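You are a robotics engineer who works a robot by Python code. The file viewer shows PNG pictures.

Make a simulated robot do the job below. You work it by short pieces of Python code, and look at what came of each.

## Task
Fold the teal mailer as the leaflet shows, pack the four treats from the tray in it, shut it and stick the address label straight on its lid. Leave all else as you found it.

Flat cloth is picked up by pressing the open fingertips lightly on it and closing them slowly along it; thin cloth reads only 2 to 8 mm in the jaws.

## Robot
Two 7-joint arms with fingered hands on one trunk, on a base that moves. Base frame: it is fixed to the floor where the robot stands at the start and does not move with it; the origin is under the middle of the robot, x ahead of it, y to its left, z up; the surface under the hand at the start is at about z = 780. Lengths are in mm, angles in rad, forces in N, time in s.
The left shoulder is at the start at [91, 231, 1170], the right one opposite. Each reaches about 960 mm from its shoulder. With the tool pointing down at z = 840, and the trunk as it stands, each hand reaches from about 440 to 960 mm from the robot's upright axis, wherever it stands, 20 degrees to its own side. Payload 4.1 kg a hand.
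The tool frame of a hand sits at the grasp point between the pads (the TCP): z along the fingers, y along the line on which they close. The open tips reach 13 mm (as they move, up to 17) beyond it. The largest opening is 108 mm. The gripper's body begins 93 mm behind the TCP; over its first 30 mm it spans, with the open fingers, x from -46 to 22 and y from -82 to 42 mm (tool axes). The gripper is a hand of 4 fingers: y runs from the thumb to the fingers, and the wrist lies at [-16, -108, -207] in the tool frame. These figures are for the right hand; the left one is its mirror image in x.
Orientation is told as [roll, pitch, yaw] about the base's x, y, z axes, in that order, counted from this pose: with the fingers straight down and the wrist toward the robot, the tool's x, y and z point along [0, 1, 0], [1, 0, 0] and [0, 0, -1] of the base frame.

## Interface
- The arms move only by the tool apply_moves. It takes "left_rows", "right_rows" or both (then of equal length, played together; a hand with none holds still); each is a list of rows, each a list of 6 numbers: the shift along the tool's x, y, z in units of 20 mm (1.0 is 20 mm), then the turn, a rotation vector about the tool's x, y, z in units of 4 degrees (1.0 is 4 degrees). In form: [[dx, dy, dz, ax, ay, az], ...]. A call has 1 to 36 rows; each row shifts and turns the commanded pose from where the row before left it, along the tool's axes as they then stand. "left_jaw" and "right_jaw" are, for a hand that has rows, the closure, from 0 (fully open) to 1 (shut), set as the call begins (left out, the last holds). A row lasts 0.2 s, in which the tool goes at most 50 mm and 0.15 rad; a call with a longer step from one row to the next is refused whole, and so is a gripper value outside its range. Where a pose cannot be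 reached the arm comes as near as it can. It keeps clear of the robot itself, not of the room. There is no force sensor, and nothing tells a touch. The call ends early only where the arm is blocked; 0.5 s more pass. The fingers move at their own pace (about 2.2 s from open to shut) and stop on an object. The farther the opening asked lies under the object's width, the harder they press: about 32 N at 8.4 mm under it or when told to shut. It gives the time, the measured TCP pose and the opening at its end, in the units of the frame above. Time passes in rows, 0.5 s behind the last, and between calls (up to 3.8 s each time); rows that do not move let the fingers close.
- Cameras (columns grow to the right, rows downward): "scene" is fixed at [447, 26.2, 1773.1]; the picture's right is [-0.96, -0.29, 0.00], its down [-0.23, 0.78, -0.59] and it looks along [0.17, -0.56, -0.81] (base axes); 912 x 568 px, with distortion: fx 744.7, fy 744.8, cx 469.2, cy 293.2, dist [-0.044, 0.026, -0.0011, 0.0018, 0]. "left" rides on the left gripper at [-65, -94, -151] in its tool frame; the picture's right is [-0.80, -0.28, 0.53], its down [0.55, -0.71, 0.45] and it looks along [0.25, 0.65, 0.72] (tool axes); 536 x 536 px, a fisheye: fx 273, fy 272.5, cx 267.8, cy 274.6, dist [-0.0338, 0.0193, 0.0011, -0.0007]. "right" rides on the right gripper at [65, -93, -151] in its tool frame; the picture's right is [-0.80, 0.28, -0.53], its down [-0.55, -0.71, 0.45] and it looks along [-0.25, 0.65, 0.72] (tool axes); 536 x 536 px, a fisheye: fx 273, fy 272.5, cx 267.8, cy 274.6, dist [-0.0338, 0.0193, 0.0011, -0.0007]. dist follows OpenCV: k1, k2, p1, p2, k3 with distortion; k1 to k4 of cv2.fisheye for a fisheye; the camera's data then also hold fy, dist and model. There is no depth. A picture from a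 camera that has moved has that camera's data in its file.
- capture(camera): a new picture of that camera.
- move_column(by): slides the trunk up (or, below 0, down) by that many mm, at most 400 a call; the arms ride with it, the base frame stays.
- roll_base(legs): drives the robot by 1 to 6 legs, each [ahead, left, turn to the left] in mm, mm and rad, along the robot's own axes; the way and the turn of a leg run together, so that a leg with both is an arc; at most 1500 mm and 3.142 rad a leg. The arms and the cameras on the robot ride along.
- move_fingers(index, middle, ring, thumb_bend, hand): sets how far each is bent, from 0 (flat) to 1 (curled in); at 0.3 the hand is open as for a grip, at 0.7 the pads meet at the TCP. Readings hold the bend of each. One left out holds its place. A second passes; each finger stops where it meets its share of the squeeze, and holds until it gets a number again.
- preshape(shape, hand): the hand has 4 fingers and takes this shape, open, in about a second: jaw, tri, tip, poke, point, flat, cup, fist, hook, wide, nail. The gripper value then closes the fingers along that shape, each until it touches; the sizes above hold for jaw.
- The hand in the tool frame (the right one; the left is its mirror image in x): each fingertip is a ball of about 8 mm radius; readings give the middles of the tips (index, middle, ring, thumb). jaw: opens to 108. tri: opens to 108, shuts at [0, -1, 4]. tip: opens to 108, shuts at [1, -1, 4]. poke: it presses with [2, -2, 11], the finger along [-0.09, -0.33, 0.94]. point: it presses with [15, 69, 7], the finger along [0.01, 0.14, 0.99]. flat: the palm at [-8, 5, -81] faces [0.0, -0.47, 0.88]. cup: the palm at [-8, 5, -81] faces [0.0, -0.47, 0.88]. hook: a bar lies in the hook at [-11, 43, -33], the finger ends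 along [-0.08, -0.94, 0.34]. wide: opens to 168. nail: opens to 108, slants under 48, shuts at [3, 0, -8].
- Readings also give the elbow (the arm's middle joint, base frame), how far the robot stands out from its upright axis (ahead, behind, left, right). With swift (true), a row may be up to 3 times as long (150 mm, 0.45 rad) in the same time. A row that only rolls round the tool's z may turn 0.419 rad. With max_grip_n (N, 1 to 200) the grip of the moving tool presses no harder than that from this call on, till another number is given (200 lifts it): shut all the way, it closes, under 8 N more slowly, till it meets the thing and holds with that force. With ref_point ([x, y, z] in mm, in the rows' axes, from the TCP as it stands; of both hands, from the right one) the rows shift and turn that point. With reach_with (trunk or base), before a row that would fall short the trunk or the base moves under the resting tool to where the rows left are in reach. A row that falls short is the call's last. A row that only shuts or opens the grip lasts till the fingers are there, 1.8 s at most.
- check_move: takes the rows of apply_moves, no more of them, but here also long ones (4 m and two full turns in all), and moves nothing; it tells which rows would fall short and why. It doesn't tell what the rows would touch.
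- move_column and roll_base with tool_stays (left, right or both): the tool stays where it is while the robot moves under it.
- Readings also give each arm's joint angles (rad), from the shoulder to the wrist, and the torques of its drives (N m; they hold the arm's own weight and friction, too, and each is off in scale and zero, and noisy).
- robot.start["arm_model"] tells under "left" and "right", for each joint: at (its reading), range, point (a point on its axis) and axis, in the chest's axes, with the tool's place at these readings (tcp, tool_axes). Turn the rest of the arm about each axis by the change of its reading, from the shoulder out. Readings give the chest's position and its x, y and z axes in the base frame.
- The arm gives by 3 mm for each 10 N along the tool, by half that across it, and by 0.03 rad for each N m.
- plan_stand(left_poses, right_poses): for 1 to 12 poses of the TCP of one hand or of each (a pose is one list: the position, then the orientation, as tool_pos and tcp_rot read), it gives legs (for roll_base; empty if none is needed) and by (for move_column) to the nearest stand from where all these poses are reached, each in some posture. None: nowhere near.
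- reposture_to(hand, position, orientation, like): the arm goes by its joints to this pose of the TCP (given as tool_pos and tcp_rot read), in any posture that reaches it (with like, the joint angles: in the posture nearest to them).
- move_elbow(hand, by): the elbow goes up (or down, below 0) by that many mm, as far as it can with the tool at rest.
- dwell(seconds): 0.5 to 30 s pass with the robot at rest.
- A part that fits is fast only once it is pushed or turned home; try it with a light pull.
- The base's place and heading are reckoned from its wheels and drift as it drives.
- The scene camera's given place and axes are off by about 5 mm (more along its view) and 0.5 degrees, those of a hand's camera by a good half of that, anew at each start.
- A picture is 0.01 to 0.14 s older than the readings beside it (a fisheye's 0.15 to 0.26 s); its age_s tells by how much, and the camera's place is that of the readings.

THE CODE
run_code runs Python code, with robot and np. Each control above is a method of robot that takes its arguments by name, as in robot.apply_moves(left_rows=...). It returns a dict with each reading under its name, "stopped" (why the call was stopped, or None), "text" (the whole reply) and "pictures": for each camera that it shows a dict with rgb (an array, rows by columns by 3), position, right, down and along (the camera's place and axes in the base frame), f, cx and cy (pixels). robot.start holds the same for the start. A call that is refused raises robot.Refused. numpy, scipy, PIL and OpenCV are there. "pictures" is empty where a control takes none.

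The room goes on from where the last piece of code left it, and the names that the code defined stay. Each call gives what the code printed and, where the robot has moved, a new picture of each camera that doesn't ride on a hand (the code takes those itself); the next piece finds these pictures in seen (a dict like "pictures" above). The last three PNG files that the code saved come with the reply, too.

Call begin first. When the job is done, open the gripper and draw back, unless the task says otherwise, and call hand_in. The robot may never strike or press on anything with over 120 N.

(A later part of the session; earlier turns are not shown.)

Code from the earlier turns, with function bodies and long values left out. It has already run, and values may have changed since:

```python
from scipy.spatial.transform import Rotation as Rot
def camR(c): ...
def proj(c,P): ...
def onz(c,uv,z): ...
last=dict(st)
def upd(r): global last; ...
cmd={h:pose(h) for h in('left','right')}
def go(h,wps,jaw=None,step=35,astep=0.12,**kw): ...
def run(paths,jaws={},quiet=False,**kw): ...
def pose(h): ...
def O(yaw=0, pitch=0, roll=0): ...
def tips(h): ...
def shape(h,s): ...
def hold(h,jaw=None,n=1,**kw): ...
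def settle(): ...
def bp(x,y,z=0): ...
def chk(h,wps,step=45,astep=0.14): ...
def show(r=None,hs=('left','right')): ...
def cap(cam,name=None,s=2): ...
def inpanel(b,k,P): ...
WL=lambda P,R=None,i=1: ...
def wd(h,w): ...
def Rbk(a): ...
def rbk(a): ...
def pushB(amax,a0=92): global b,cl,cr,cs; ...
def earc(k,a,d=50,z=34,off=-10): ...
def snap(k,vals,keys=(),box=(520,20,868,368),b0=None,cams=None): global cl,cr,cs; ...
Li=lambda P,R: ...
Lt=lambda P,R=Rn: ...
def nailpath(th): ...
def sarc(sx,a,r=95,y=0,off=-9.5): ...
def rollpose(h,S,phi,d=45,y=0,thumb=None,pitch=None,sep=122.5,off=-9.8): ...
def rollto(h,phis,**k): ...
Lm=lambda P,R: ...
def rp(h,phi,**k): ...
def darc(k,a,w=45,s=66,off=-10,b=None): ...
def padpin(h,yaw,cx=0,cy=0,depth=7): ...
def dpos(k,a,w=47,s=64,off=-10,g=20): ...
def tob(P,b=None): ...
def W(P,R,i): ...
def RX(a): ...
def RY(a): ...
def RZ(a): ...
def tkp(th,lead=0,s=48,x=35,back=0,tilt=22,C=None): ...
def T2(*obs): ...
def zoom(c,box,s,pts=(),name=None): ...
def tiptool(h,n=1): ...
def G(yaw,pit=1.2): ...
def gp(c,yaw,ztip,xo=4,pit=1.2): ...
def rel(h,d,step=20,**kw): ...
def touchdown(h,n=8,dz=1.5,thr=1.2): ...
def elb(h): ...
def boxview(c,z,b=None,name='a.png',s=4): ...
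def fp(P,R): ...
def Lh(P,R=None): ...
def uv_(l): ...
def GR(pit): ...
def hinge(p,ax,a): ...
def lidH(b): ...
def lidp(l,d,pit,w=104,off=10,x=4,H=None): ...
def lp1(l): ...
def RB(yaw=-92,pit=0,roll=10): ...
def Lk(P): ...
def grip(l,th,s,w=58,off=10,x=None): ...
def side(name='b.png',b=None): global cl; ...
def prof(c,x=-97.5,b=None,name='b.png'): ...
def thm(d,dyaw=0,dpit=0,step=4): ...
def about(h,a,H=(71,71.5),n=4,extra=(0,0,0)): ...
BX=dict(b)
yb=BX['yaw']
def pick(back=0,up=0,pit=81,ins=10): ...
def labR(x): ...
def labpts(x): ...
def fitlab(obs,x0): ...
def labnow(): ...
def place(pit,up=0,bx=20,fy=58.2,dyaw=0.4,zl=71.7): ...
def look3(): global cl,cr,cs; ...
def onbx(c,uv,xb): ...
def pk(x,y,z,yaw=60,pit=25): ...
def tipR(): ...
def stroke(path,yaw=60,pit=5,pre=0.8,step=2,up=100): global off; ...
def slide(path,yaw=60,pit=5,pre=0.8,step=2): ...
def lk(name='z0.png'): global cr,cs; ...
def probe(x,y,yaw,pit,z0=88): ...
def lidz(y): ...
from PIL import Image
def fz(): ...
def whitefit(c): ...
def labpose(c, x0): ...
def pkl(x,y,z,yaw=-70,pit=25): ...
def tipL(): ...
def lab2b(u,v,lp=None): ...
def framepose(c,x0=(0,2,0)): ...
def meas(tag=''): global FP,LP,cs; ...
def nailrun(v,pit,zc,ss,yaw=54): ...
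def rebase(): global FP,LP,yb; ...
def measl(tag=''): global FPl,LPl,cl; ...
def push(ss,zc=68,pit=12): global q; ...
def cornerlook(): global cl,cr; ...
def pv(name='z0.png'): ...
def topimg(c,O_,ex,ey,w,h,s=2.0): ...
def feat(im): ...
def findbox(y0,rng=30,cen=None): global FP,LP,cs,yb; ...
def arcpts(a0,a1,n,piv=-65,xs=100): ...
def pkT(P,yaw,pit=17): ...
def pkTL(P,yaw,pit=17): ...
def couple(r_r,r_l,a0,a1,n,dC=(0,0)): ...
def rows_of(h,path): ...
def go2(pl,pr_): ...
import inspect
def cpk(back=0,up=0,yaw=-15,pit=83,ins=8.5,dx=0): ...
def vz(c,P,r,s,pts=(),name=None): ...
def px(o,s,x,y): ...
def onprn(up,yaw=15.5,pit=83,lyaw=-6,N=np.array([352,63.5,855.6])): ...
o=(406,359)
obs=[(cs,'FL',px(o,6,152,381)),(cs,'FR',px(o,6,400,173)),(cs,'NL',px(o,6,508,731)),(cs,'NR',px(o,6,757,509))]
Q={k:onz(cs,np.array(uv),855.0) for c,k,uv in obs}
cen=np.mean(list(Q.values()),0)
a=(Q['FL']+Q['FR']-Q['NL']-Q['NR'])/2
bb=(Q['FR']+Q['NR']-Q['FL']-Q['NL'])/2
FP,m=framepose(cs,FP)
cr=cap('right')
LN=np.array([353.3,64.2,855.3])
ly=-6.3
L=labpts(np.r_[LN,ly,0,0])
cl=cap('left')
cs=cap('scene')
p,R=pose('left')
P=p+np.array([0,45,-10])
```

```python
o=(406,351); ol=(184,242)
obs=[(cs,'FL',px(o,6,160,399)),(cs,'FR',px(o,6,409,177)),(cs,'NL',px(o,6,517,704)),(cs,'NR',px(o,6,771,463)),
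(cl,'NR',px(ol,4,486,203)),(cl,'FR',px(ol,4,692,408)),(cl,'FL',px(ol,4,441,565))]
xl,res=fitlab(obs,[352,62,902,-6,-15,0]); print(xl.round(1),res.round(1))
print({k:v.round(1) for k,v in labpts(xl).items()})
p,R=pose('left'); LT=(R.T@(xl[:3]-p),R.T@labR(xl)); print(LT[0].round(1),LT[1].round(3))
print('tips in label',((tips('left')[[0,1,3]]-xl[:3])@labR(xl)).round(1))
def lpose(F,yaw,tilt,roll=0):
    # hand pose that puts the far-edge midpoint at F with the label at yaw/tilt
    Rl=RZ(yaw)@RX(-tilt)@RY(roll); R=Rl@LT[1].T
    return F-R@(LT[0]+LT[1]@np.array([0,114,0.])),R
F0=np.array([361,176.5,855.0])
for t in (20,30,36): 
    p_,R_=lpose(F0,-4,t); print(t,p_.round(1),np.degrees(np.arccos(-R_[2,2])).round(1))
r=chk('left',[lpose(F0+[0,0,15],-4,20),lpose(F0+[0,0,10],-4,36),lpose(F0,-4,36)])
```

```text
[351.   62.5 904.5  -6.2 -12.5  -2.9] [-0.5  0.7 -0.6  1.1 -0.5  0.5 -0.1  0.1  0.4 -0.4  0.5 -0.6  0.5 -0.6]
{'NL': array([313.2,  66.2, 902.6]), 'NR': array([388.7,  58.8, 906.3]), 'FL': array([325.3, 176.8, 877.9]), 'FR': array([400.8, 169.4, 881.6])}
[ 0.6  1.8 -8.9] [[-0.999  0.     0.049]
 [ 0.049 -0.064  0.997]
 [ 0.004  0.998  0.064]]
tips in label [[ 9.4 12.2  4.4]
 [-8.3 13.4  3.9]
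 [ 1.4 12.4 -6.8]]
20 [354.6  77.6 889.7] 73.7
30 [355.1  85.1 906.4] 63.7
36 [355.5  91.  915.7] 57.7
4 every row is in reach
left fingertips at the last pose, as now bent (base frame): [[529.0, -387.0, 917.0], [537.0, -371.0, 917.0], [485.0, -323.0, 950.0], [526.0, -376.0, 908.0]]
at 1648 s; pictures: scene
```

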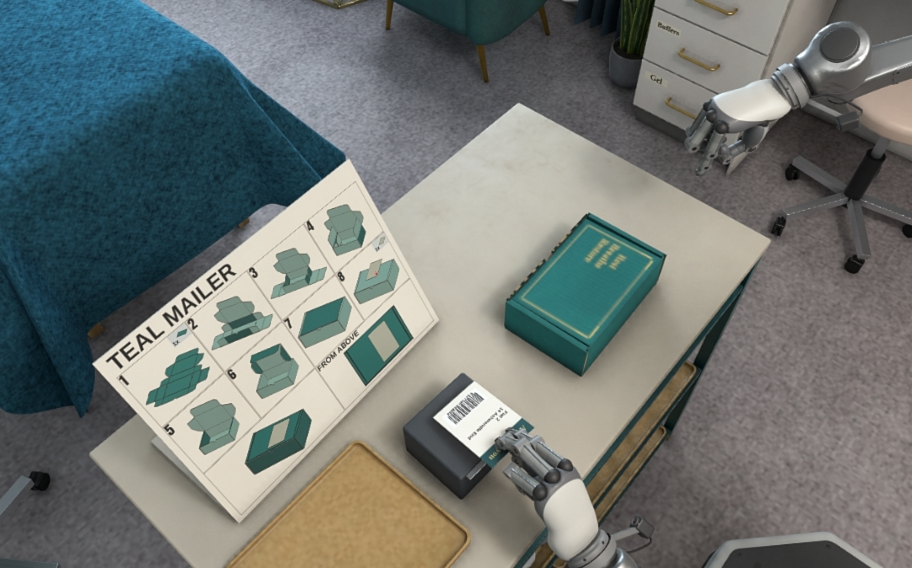

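```python
TI=33
go('left',[lpose(F0+[0,0,20],-4,20),lpose(F0+[0,0,10],-4,TI)],step=8,astep=0.04,quiet=True); settle()
def corr(h,target,n=2):
    # command so that the measured pose equals target
    for i in range(n):
        p,R=pose(h); e=target[0]-p
        go(h,[(cmd[h][0]+e,cmd[h][1])],step=3,quiet=True); settle()
    return pose(h)[0]-target[0]
print(corr('left',lpose(F0+[0,0,5],-4,TI),1))
p,R=cmd['left']; go('left',[(p+[0,0,-5],R)],step=2); settle()
print({k:v.round(1) for k,v in labnow().items()})
cs=cap('scene'); cl=cap('left'); P=np.mean(list(labnow().values()),0); L0=labnow()
A=vz(cs,P,75,4,L0.values()); A2=vz(cl,P,100,3,L0.values())
print(tiptool('left').round(1), {k:v for k,v in last.items() if 'bend' in k})
upd(robot.move_fingers(index=0.55,middle=0.55,hand='left')); settle()
print(tiptool('left').round(1), {k:v for k,v in last.items() if 'bend' in k})
cs=cap('scene'); cl=cap('left')
B=vz(cs,P,75,4,L0.values()); B2=vz(cl,P,100,3,L0.values())
def pair(ims,name):
    w=sum(i.size[0] for i in ims); I=Image.new('RGB',(w,max(i.size[1] for i in ims))); x=0
    for i in ims: I.paste(i,(x,0)); x+=i.size[0]
    I.save(name)
pair([A,B],'a.png'); pair([A2,B2],'b.png')
```

```text
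[-0.09183307  0.43096487  1.60186139]
left: pos [356.4  88.1 910.9] err [-0.8 -2.4 -1.1] [0.3 0.  0.3] w 0.0 q [ 0.16  0.89 -0.92  1.68 -1.53 -0.87  2.32]
{'NL': array([317.8,  83.7, 916.9]), 'NR': array([393.6,  78.7, 916.8]), 'FL': array([324.2, 179.2, 855. ]), 'FR': array([400. , 174.2, 854.9])}
Traceback (most recent call last):
  File "code39", line 5, in cap
    c=dict(SCN,rgb=c['rgb']) if cam=='scene' else fixc(cam,camT(c))
                                                  ~~~~^^^^^^^^^^^^^
  File "code19", line 3, in fixc
    def fixc(cam,c): return corr(c,CAL[cam],cam=='scene')
                            ~~~~^^^^^^^^^^^^^^^^^^^^^^^^^
  File "code274", line 8, in corr
    return pose(h)[0]-target[0]
           ~~~~^^^
  File "code14", line 5, in pose
    def pose(h): return toT(last[h+'_tool_pos']), RT@rpy2R(last[h+'_tcp_rot'])
                                 ~^~~~~~~~~~~~
TypeError: unsupported operand type(s) for +: 'dict' and 'str'
at 1654 s; pictures: scene
```

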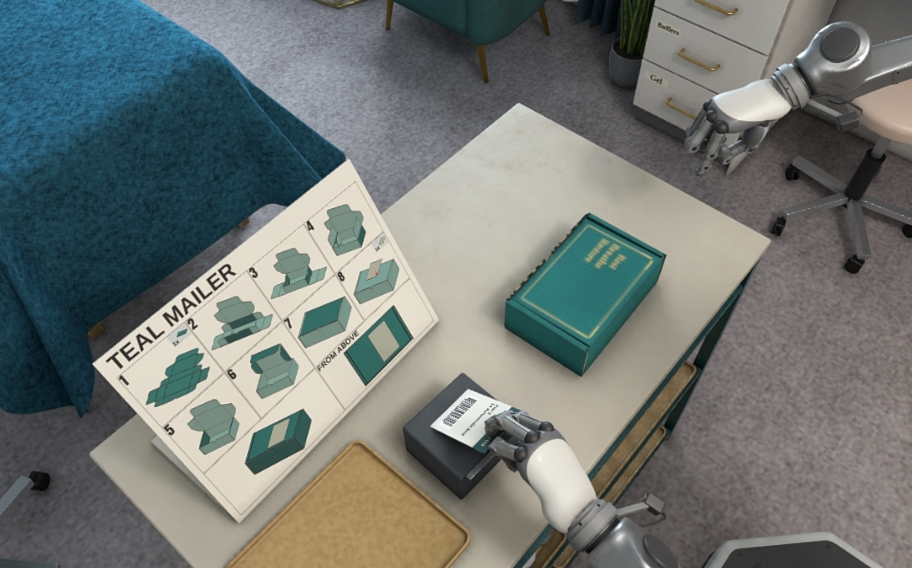

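```python
def corr(c,x,world=False):
    d=dict(c); M=camR(c)
    d['position']=c['position']+(x[:3] if world else M.T@x[:3])
    M2=Rot.from_rotvec(x[3:6]).as_matrix()@M
    d['right'],d['down'],d['along']=M2; return d
def gl(fn,seen):
    if fn in seen: return set()
    seen.add(fn); out=set()
    def walk(co):
        import dis
        for i in dis.get_instructions(co):
            if i.opname=='LOAD_GLOBAL' and i.argval in globals():
                v=globals()[i.argval]
                if inspect.isfunction(v): out.update(gl(v,seen))
                else: out.add(i.argval)
        for c_ in co.co_consts:
            if inspect.iscode(c_): walk(c_)
    walk(fn.__code__); return out
sn=set(); print(set().union(*[gl(f_,sn) for f_ in (go,run,cap,bp,meas,boxview,pkT,pkTL,tips,chk,settle,shape,rebase,labnow,fitlab)]))
def pair(ims,name):
    w=sum(i.size[0] for i in ims); I=Image.new('RGB',(w,max(i.size[1] for i in ims))); x=0
    for i in ims: I.paste(i,(x,0)); x+=i.size[0]
    I.save(name)
cs=cap('scene'); cl=cap('left'); P=np.mean(list(labnow().values()),0); L0_=labnow()
iA=vz(cs,P,75,4,L0_.values()); iA2=vz(cl,P,100,3,L0_.values())
print(tiptool('left').round(1), {k:v for k,v in last.items() if 'bend' in k})
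upd(robot.move_fingers(index=0.55,middle=0.55,hand='left')); settle()
print(tiptool('left').round(1), {k:v for k,v in last.items() if 'bend' in k})
cs=cap('scene'); cl=cap('left')
iB=vz(cs,P,75,4,L0_.values()); iB2=vz(cl,P,100,3,L0_.values())
pair([iA,iB],'a.png'); pair([iA2,iB2],'b.png')
```

```text
{'T0', 'CAL', 'ndi', 'ImageDraw', 'RN', 'robot', 'TR', 'BX', 'Image', 'SCN', 'Rot_', 'cs', 'last', 'LP', 'LC', 'R0', 'RT', 'Rot', 'cv2', 'LT', 'cmd', 'TL', 'np', 'FP', 'st'}
[[ -9.6   5.3   4.1]
 [  9.8   4.9   4.2]
 [ 27.1  -5.4 -70.5]
 [ -1.4  -6.6   2.9]] {'left_bend': [0.7, 0.71, 1.0, 0.71], 'right_bend': [0.71, 0.93, 0.95, 1.0]}
[[ -8.1  27.    3.9]
 [  9.7  27.7   4.7]
 [ 27.1  -5.4 -70.5]
 [ -1.1  -6.2   3. ]] {'left_bend': [0.55, 0.55, 1.0, 0.7], 'right_bend': [0.71, 0.93, 0.95, 1.0]}
at 1656 s; pictures: scene, a.png, b.png
```

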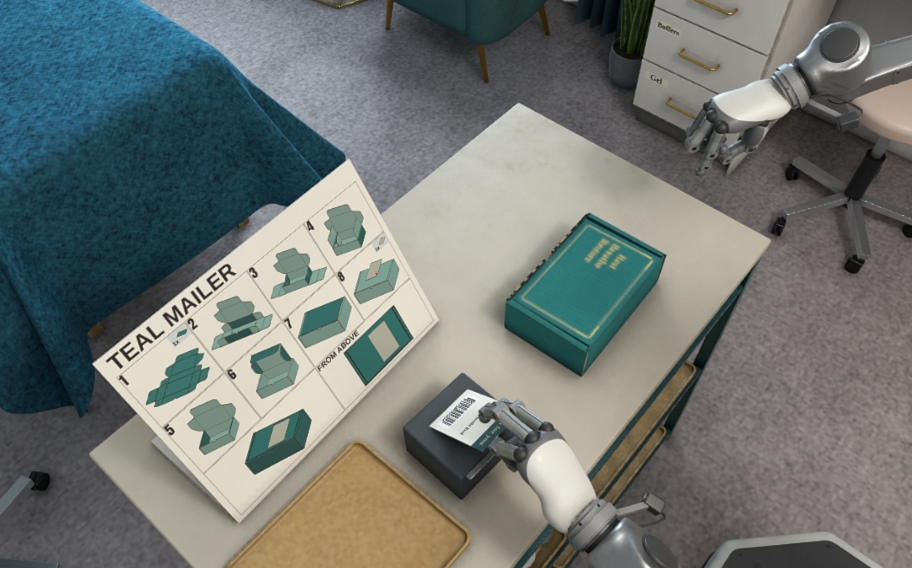

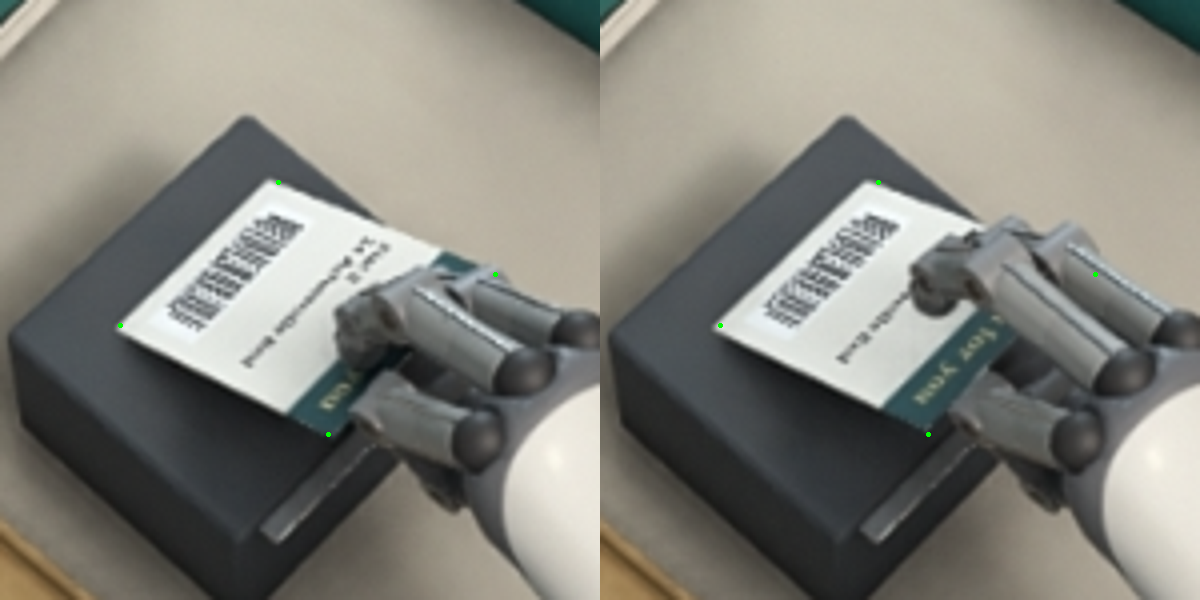

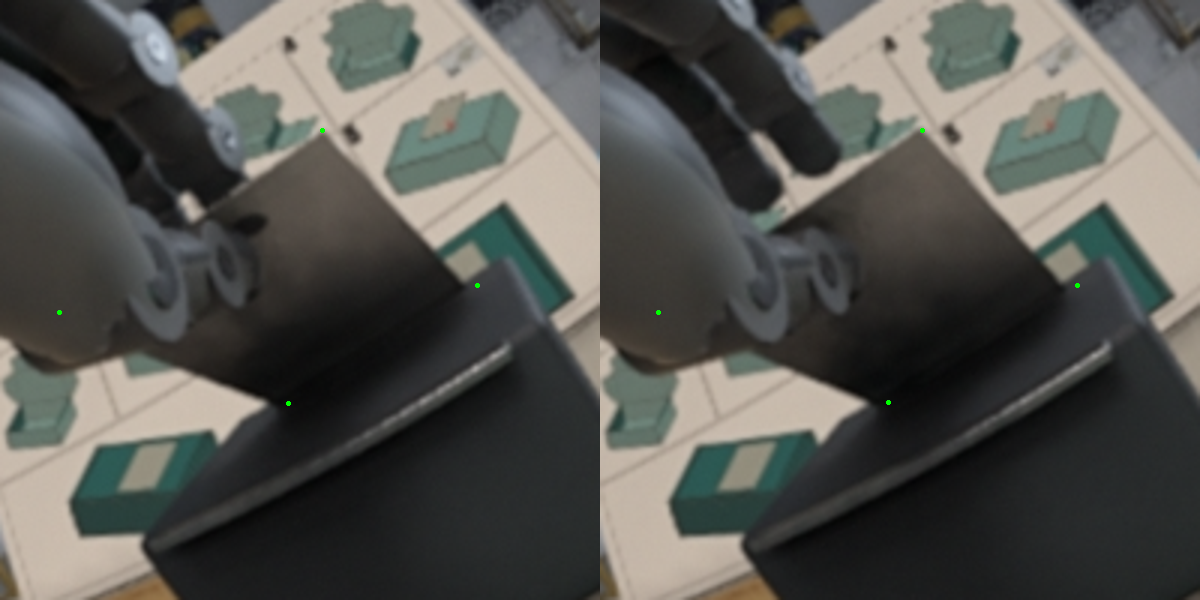

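```python
dr=-(RZ(-4)@RX(-TI))@np.array([0,1,0.]); print(dr)
i0=vz(cs,P,75,4,L0_.values())
p,R=cmd['left']; go('left',[(p+8*dr,R)],step=2); settle()
cs=cap('scene'); i1=vz(cs,P,75,4,L0_.values())
go('left',[(p+32*dr,R)],step=3); settle()
cs=cap('scene'); i2=vz(cs,P,75,4,L0_.values())
pair([i0,i1,i2],'a.png')
```

```text
[-0.0585027  -0.83662761  0.54463904]
left: pos [354.7  81.2 914.9] err [-2.1 -2.6 -1.5] [0.3 0.  0.3] w 20.4 q [ 0.15  0.9  -0.92  1.7  -1.52 -0.88  2.31]
left: pos [354.4  61.7 929.1] err [-1.  -2.  -0.3] [0.2 0.  0.2] w 20.4 q [ 0.1   0.93 -0.9   1.78 -1.5  -0.89  2.26]
at 1660 s; pictures: scene, a.png
```

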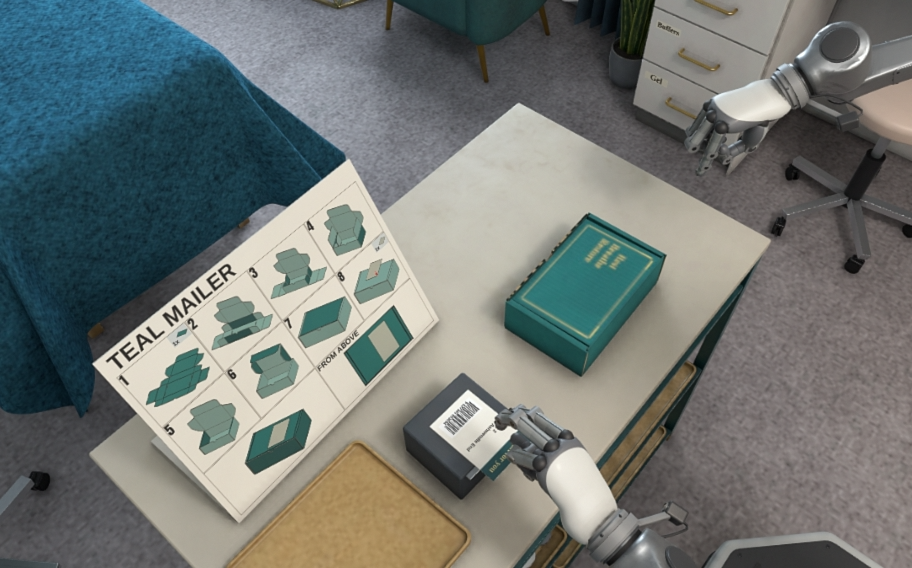

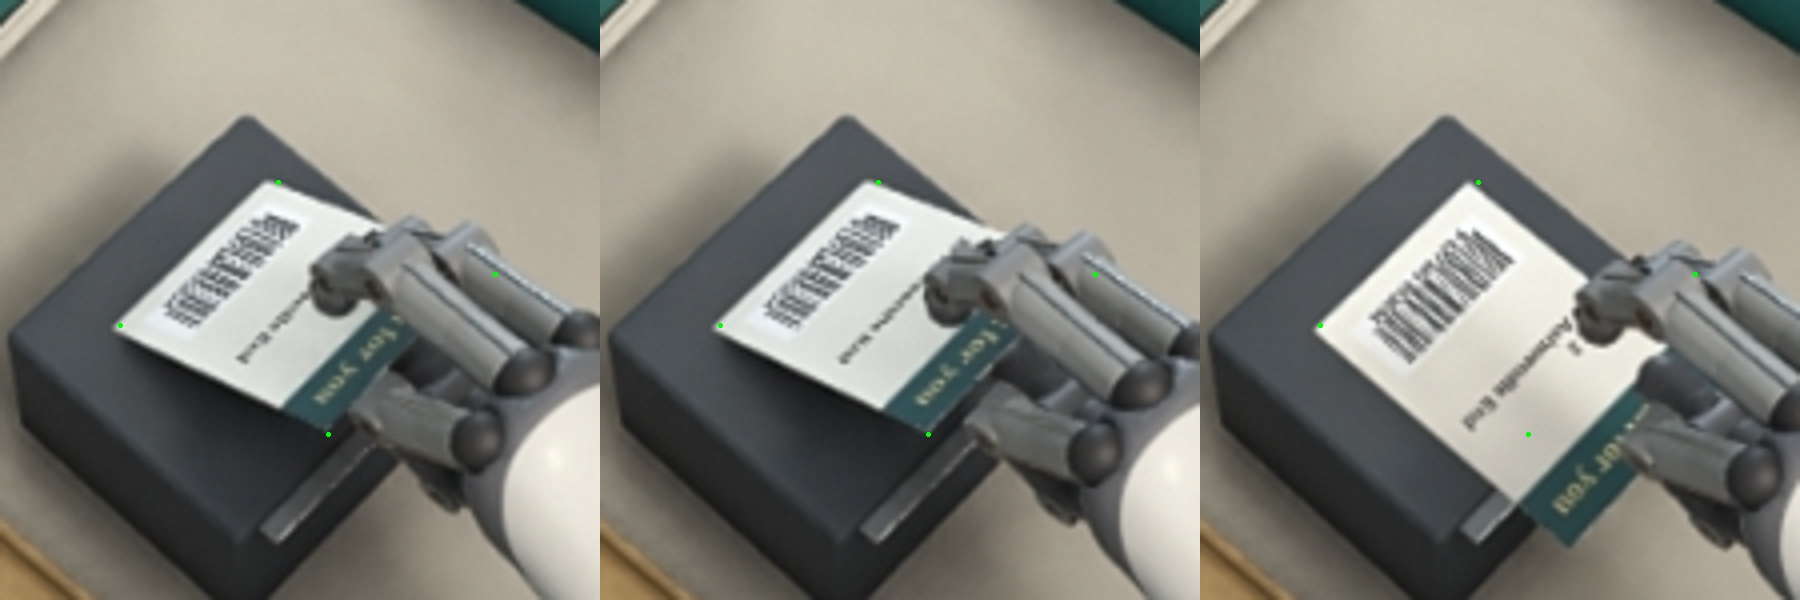

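```python
LN=np.array([351.5,64.5,855.3]); ly=-4
go('left',[pick(60,50,68,10)],step=12,astep=0.06,quiet=True); hold('left',0.7,4); 
go('left',[pick(55,0,81,10)],step=12,astep=0.06); settle()
print(tiptool('left').round(1))
cs=cap('scene'); P=np.array([357,120,855.]); vz(cs,P,75,6,labpts(np.r_[LN,ly,0,0]).values(),'c.png'); print(np.ravel(proj(cs,P)).round())
```

```text
left: pos [347.4  13.9 854.9] err [-0.7 -2.3 -0.9] [-0.  -0.1  0.5] w 32.2 q [ 0.08  0.74 -0.98  1.33 -1.98 -1.34  2.71]
[[ -8.7  24.    3.7]
 [  8.5  23.8   4.3]
 [ 27.   -7.5 -60.4]
 [  2.  -25.    3.6]]
[480. 434.]
at 1665 s; pictures: scene, c.png
```

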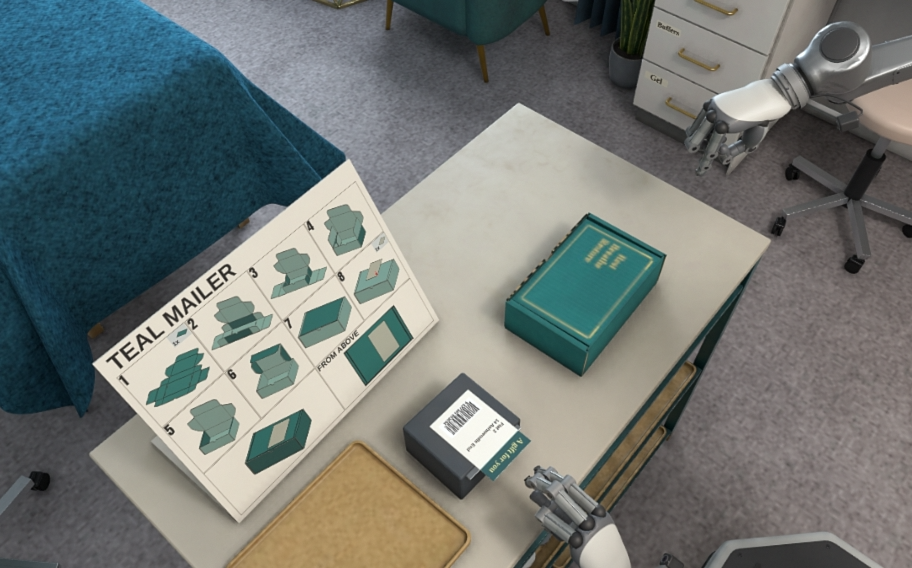

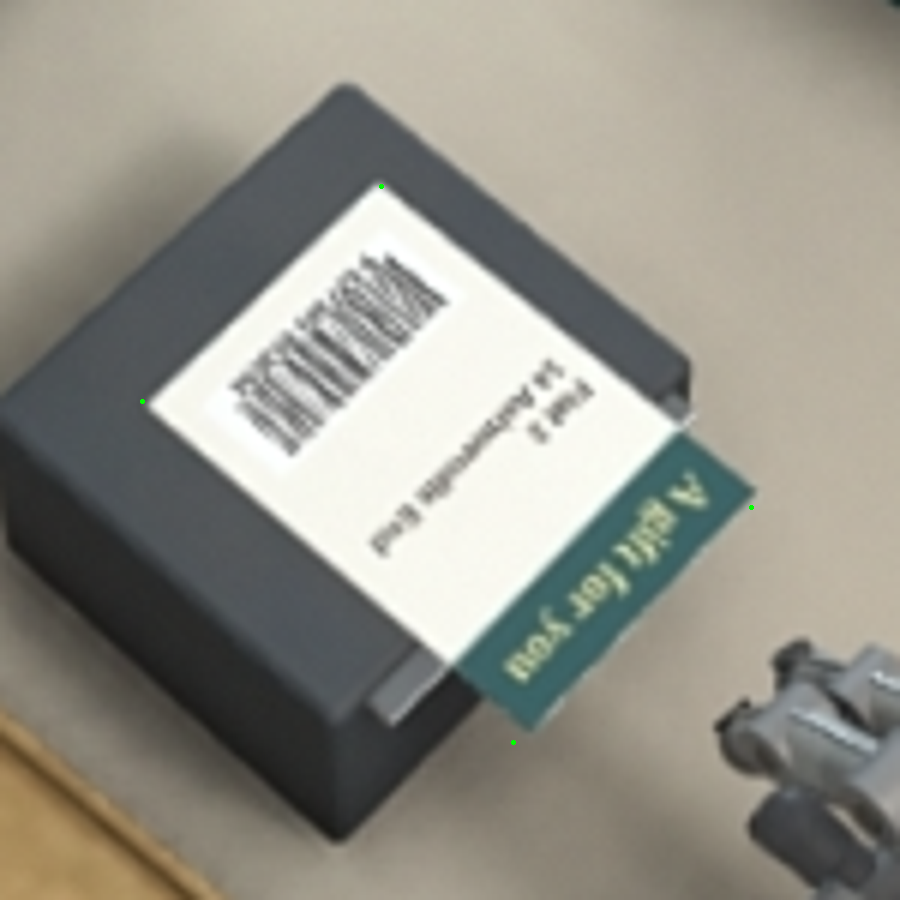

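```python
o=(405,359)
Q={k:onz(cs,np.array(px(o,6,*uv)),855.0) for k,uv in dict(FL=(144,403),FR=(379,181),NL=(529,733),NR=(759,492)).items()}
cen=np.mean(list(Q.values()),0); a_=(Q['FL']+Q['FR']-Q['NL']-Q['NR'])/2; ly=np.degrees(np.arctan2(-a_[0],a_[1]))
LN=cen-RZ(ly)@np.array([0,57,0.])+[0,0,0.3]; print(LN,ly)
go('left',[pick(12,1.5,81,13)],step=10,quiet=True); go('left',[pick(0,1.5,81,12.5)],step=3); settle()
hold('left',0.9,4,max_grip_n=12); hold('left',1.0,5,max_grip_n=12); settle()
print(tips('left').round(1),tiptool('left').round(1))
p,R=cmd['left']; go('left',[(p+np.array([0,0,50]),R)],step=5); settle()
print(tiptool('left').round(1))
cl=cap('left'); cs=cap('scene')
p,R=pose('left'); P=p+np.array([0,45,-10])
vz(cl,P,110,4,labnow().values(),'a.png'); vz(cs,P,75,6,labnow().values(),'c.png')
print([np.ravel(proj(c,P)).round() for c in (cl,cs)])
```

```text
[355.55345864  64.63525098 855.3       ] -2.200456561596025
left: pos [353.8  71.2 856.5] err [-2.1 -2.5 -0.8] [-0.  -0.   0.1] w 32.2 q [ 0.18  0.67 -0.96  1.23 -1.95 -1.29  2.72]
[[362.8  76.  861.9]
 [344.5  76.1 860.5]
 [323.7   1.6 863. ]
 [355.2  72.9 848.8]] [[ -8.8   5.9   4.4]
 [  9.5   4.4   4. ]
 [ 27.5  -4.8 -70.6]
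 [ -1.3  -7.6   3.1]]
left: pos [355.4  70.5 905.1] err [-0.5 -3.2 -2.2] [-0. -0.  0.] w 0.0 q [ 0.15  0.75 -0.92  1.42 -1.89 -1.22  2.61]
[[ -8.8   5.9   4.4]
 [  9.5   4.4   4. ]
 [ 27.5  -4.8 -70.6]
 [ -0.8  -6.2   3. ]]
[array([298., 349.]), array([482., 424.])]
at 1676 s; pictures: scene, a.png, c.png
```

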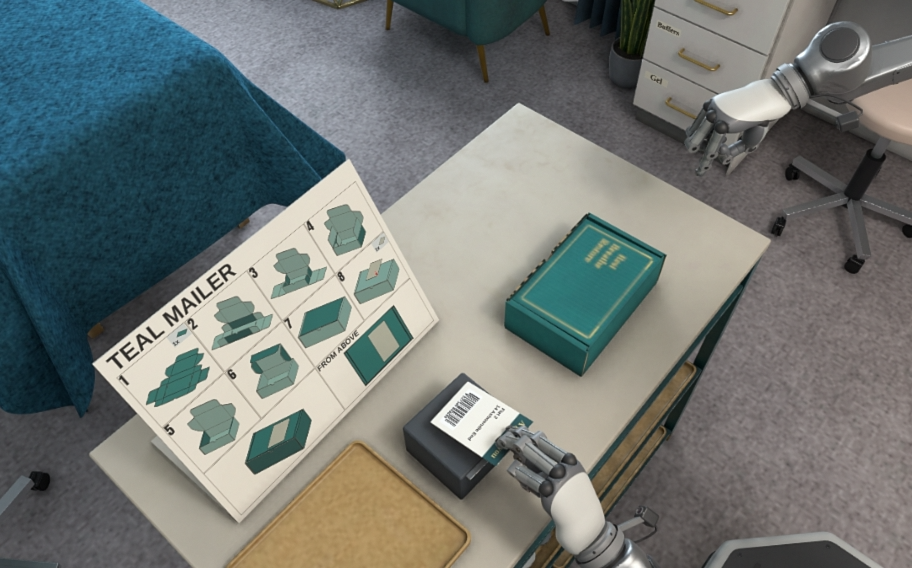

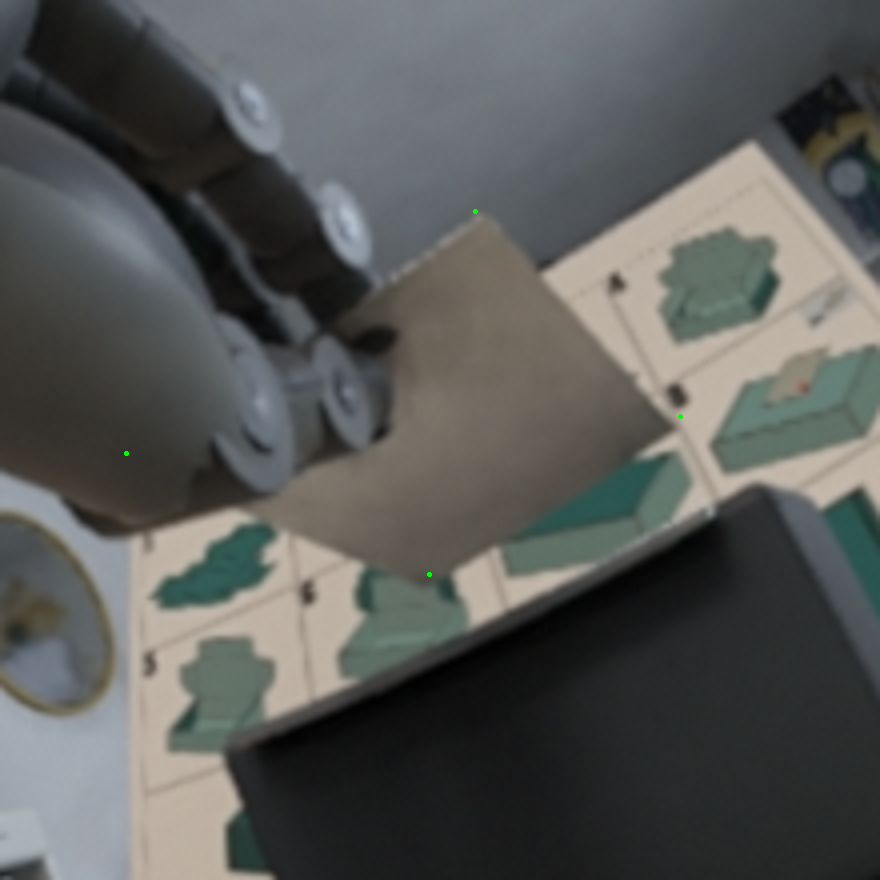

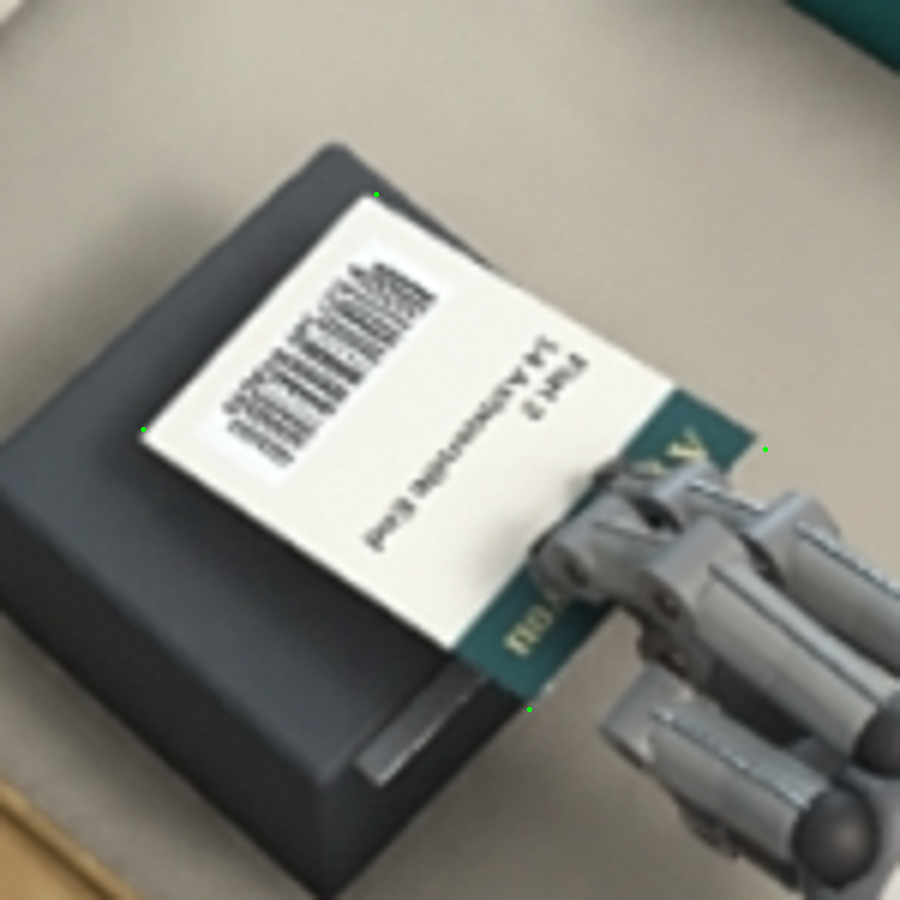

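```python
o=(407,349); ol=(188,239)
obs=[(cs,'FL',px(o,6,139,436)),(cs,'FR',px(o,6,367,193)),(cs,'NL',px(o,6,533,703)),(cs,'NR',px(o,6,759,437)),
(cl,'NR',px(ol,4,484,211)),(cl,'FR',px(ol,4,678,425)),(cl,'FL',px(ol,4,427,584))]
xl,res=fitlab(obs,[355,62,906,-2,-13,0]); print(xl.round(1),res.round(1))
p,R=pose('left'); LT=(R.T@(xl[:3]-p),R.T@labR(xl)); print(LT[0].round(1),LT[1].round(3))
print('tips in label',((tips('left')[[0,1,3]]-xl[:3])@labR(xl)).round(1))
FB=bp(19.3,-55.6,68.9); YL=yb-180; print(FB,YL)
wp=[lpose(np.array([365,175,915.]),-2,22),lpose(FB+[0,0,55],YL,TI),lpose(FB+[0,0,20],YL,TI)]
chk('left',wp+[lpose(FB,YL,TI)])
go('left',wp[:2],step=16,astep=0.04,quiet=True); go('left',wp[2:],step=8); settle()
cl=cap('left'); cs=cap('scene'); cr=cap('right'); Ln=labnow(); P=np.mean(list(Ln.values()),0)
vz(cl,P,110,4,Ln.values(),'a.png'); vz(cr,P,75,6,Ln.values(),'b.png'); vz(cs,P,75,6,Ln.values(),'c.png')
print([np.ravel(proj(c,P)).round() for c in (cl,cr,cs)])
```

```text
[355.1  63.7 908.6  -0.8 -13.5  -3.5] [-0.1  0.3 -0.4  0.4 -0.4  0.4  0.1  0.2  0.2 -0.3  0.2 -0.2  0.2 -0.3]
[-0.4  2.2 -7.4] [[-0.998  0.023  0.065]
 [ 0.063 -0.078  0.995]
 [ 0.028  0.997  0.076]]
tips in label [[ 8.9 11.3  4. ]
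 [-9.4 11.4  3.7]
 [ 0.1 11.  -7.6]]
[644.27684055 218.56738405 850.84525807] 2.2020824883837236
11 every row is in reach
left fingertips at the last pose, as now bent (base frame): [[449.0, -669.0, 908.0], [456.0, -652.0, 908.0], [398.0, -608.0, 936.0], [446.0, -659.0, 899.0]]
left: pos [647.1 126.8 923.5] err [-0.3 -1.7 -4. ] [0.1 0.3 0.7] w 0.0 q [ 0.32  0.16 -0.97  1.4  -1.48 -1.    1.77]
[array([302., 350.]), array([207., 233.]), array([580., 265.])]
at 1683 s; pictures: scene, a.png, b.png, c.png
```

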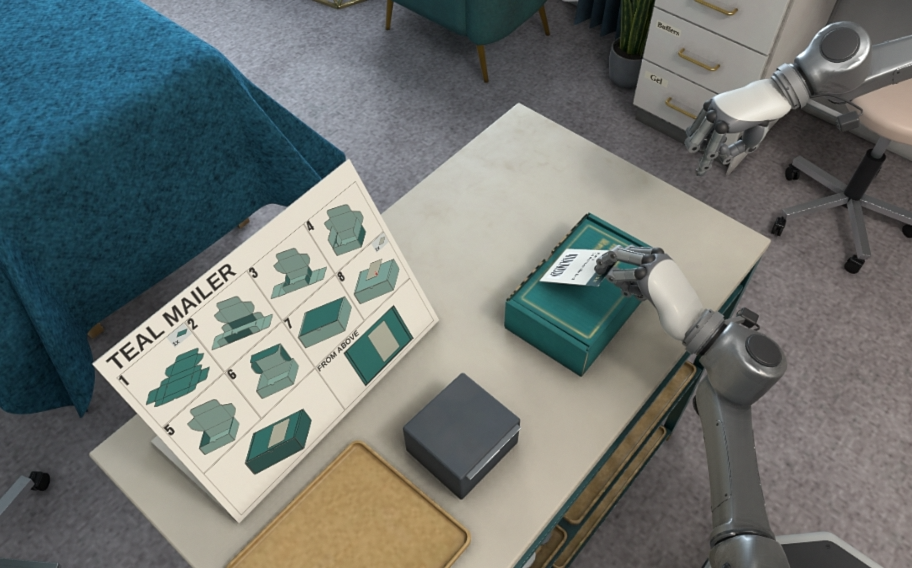

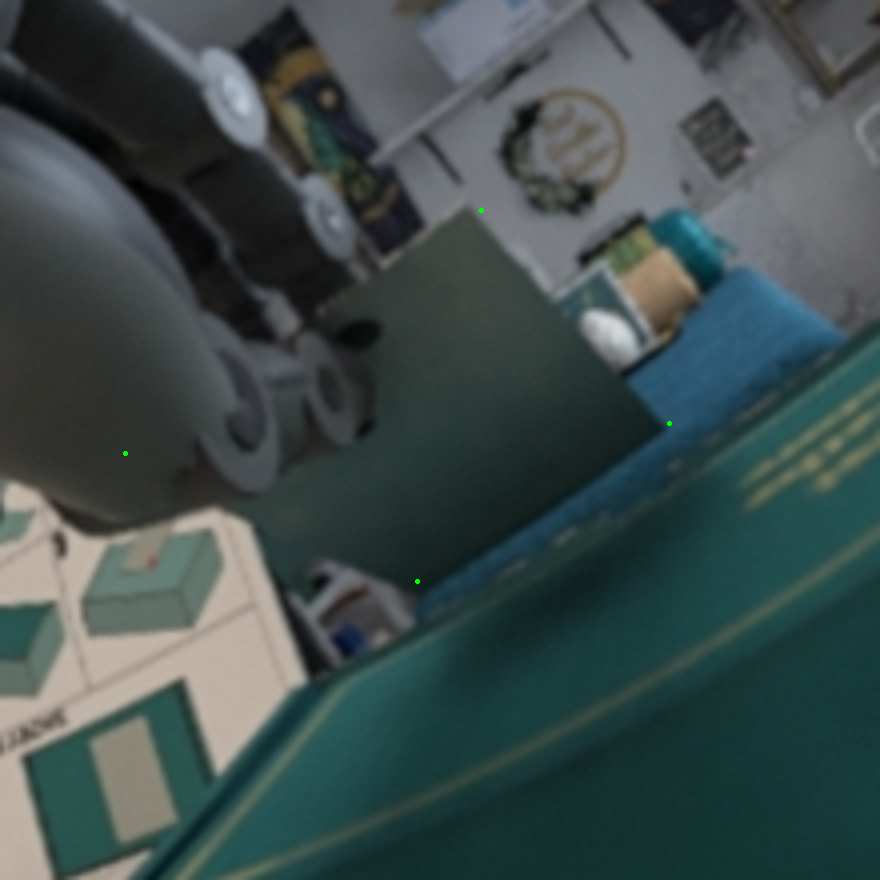

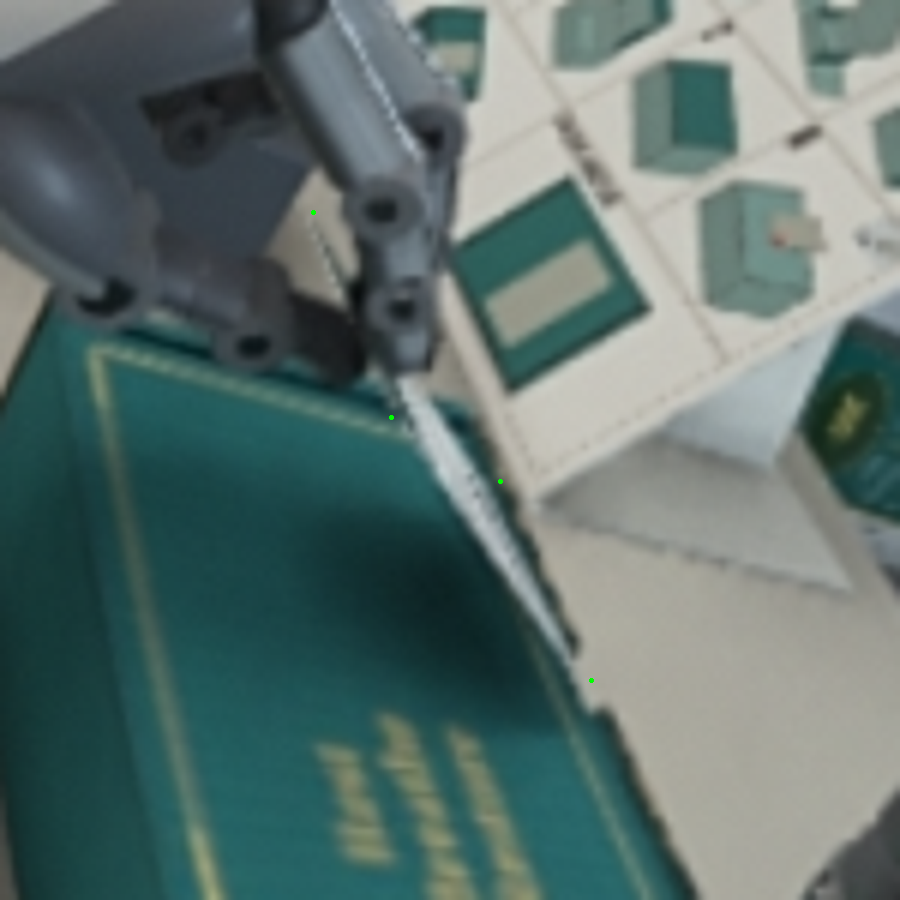

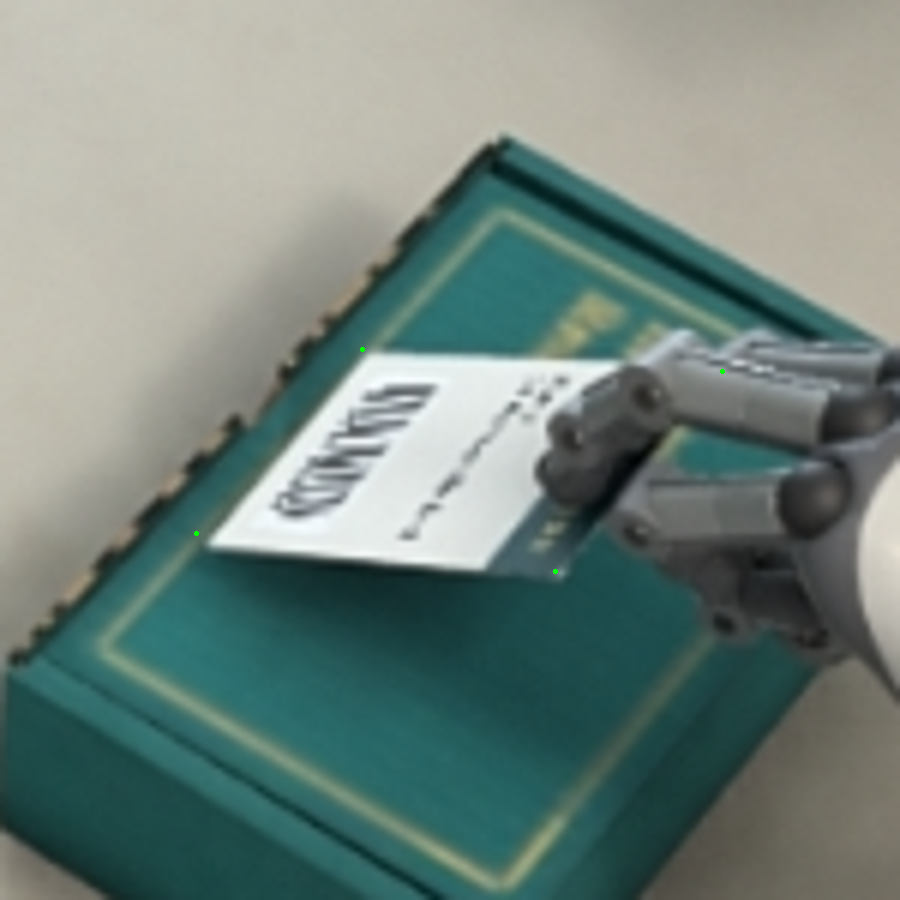

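```python
o=(505,190); ol=(192,240); orr=(132,158)
obs=[(cs,'FL',px(o,6,206,545)),(cs,'FR',px(o,6,362,350)),(cs,'NL',px(o,6,559,577)),
(cl,'NR',px(ol,4,467,203)),(cl,'FR',px(ol,4,668,428)),(cl,'FL',px(ol,4,415,597)),(cr,'FR',px(orr,6,580,675)),(cr,'NL',px(orr,6,308,212))]
xl,res=fitlab(obs,[647,122,930,2,-33,0]); print(xl.round(1),res.round(1))
print({k:tob(v).round(1) for k,v in labpts(xl).items()})
p,R=pose('left'); LT=(R.T@(xl[:3]-p),R.T@labR(xl)); print(LT[0].round(1),LT[1].round(3))
def servo6(target,gain=1.0,step=2):
    p,R=pose('left'); pc,Rc=cmd['left']
    go('left',[(pc+gain*(target[0]-p),target[1]@R.T@Rc)],step=step,astep=0.01,quiet=True); settle()
servo6(lpose(FB+[0,0,7],YL,TI))
Ln=labnow(); print({k:tob(v).round(1) for k,v in Ln.items()}); show(hs=('left',))
cl=cap('left'); cs=cap('scene'); cr=cap('right'); P=np.mean(list(Ln.values()),0)
vz(cl,P,110,4,Ln.values(),'a.png'); vz(cr,P,75,6,Ln.values(),'b.png'); vz(cs,P,56,8,Ln.values(),'c.png')
print([np.ravel(proj(c,P)).round() for c in (cl,cr,cs)])
```

```text
[646.7 120.6 930.2   3.1 -34.4  -1.8] [-0.4  0.6  0.5  0.9 -0.1  0.1  0.2 -0.1 -0.4  0.   0.5 -0.5  0.9  0.2 -0.2 -0.6]
{'NL': array([ 58.6,  43.7, 147.3]), 'NR': array([-17.3,  41.1, 149.3]), 'FL': array([ 60.2, -50.3,  82.9]), 'FR': array([-15.8, -52.9,  84.8])}
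[ 0.7  2.8 -8.6] [[-0.994  0.021  0.104]
 [ 0.101 -0.104  0.989]
 [ 0.032  0.994  0.101]]
{'NL': array([ 57.6,  39.4, 137.9]), 'NR': array([-18.4,  40. , 137.9]), 'FL': array([ 56.9, -55.9,  75.4]), 'FR': array([-19.1, -55.3,  75.3])}
left: pos [648.2 129.6 913.3] err [-0.5 -1.5 -4. ] [-0.2  0.4  0.3] w 0.0 q [ 0.34  0.18 -0.99  1.36 -1.52 -0.98  1.83]
[array([299., 351.]), array([205., 239.]), array([579., 268.])]
at 1685 s; pictures: scene, a.png, b.png, c.png
```

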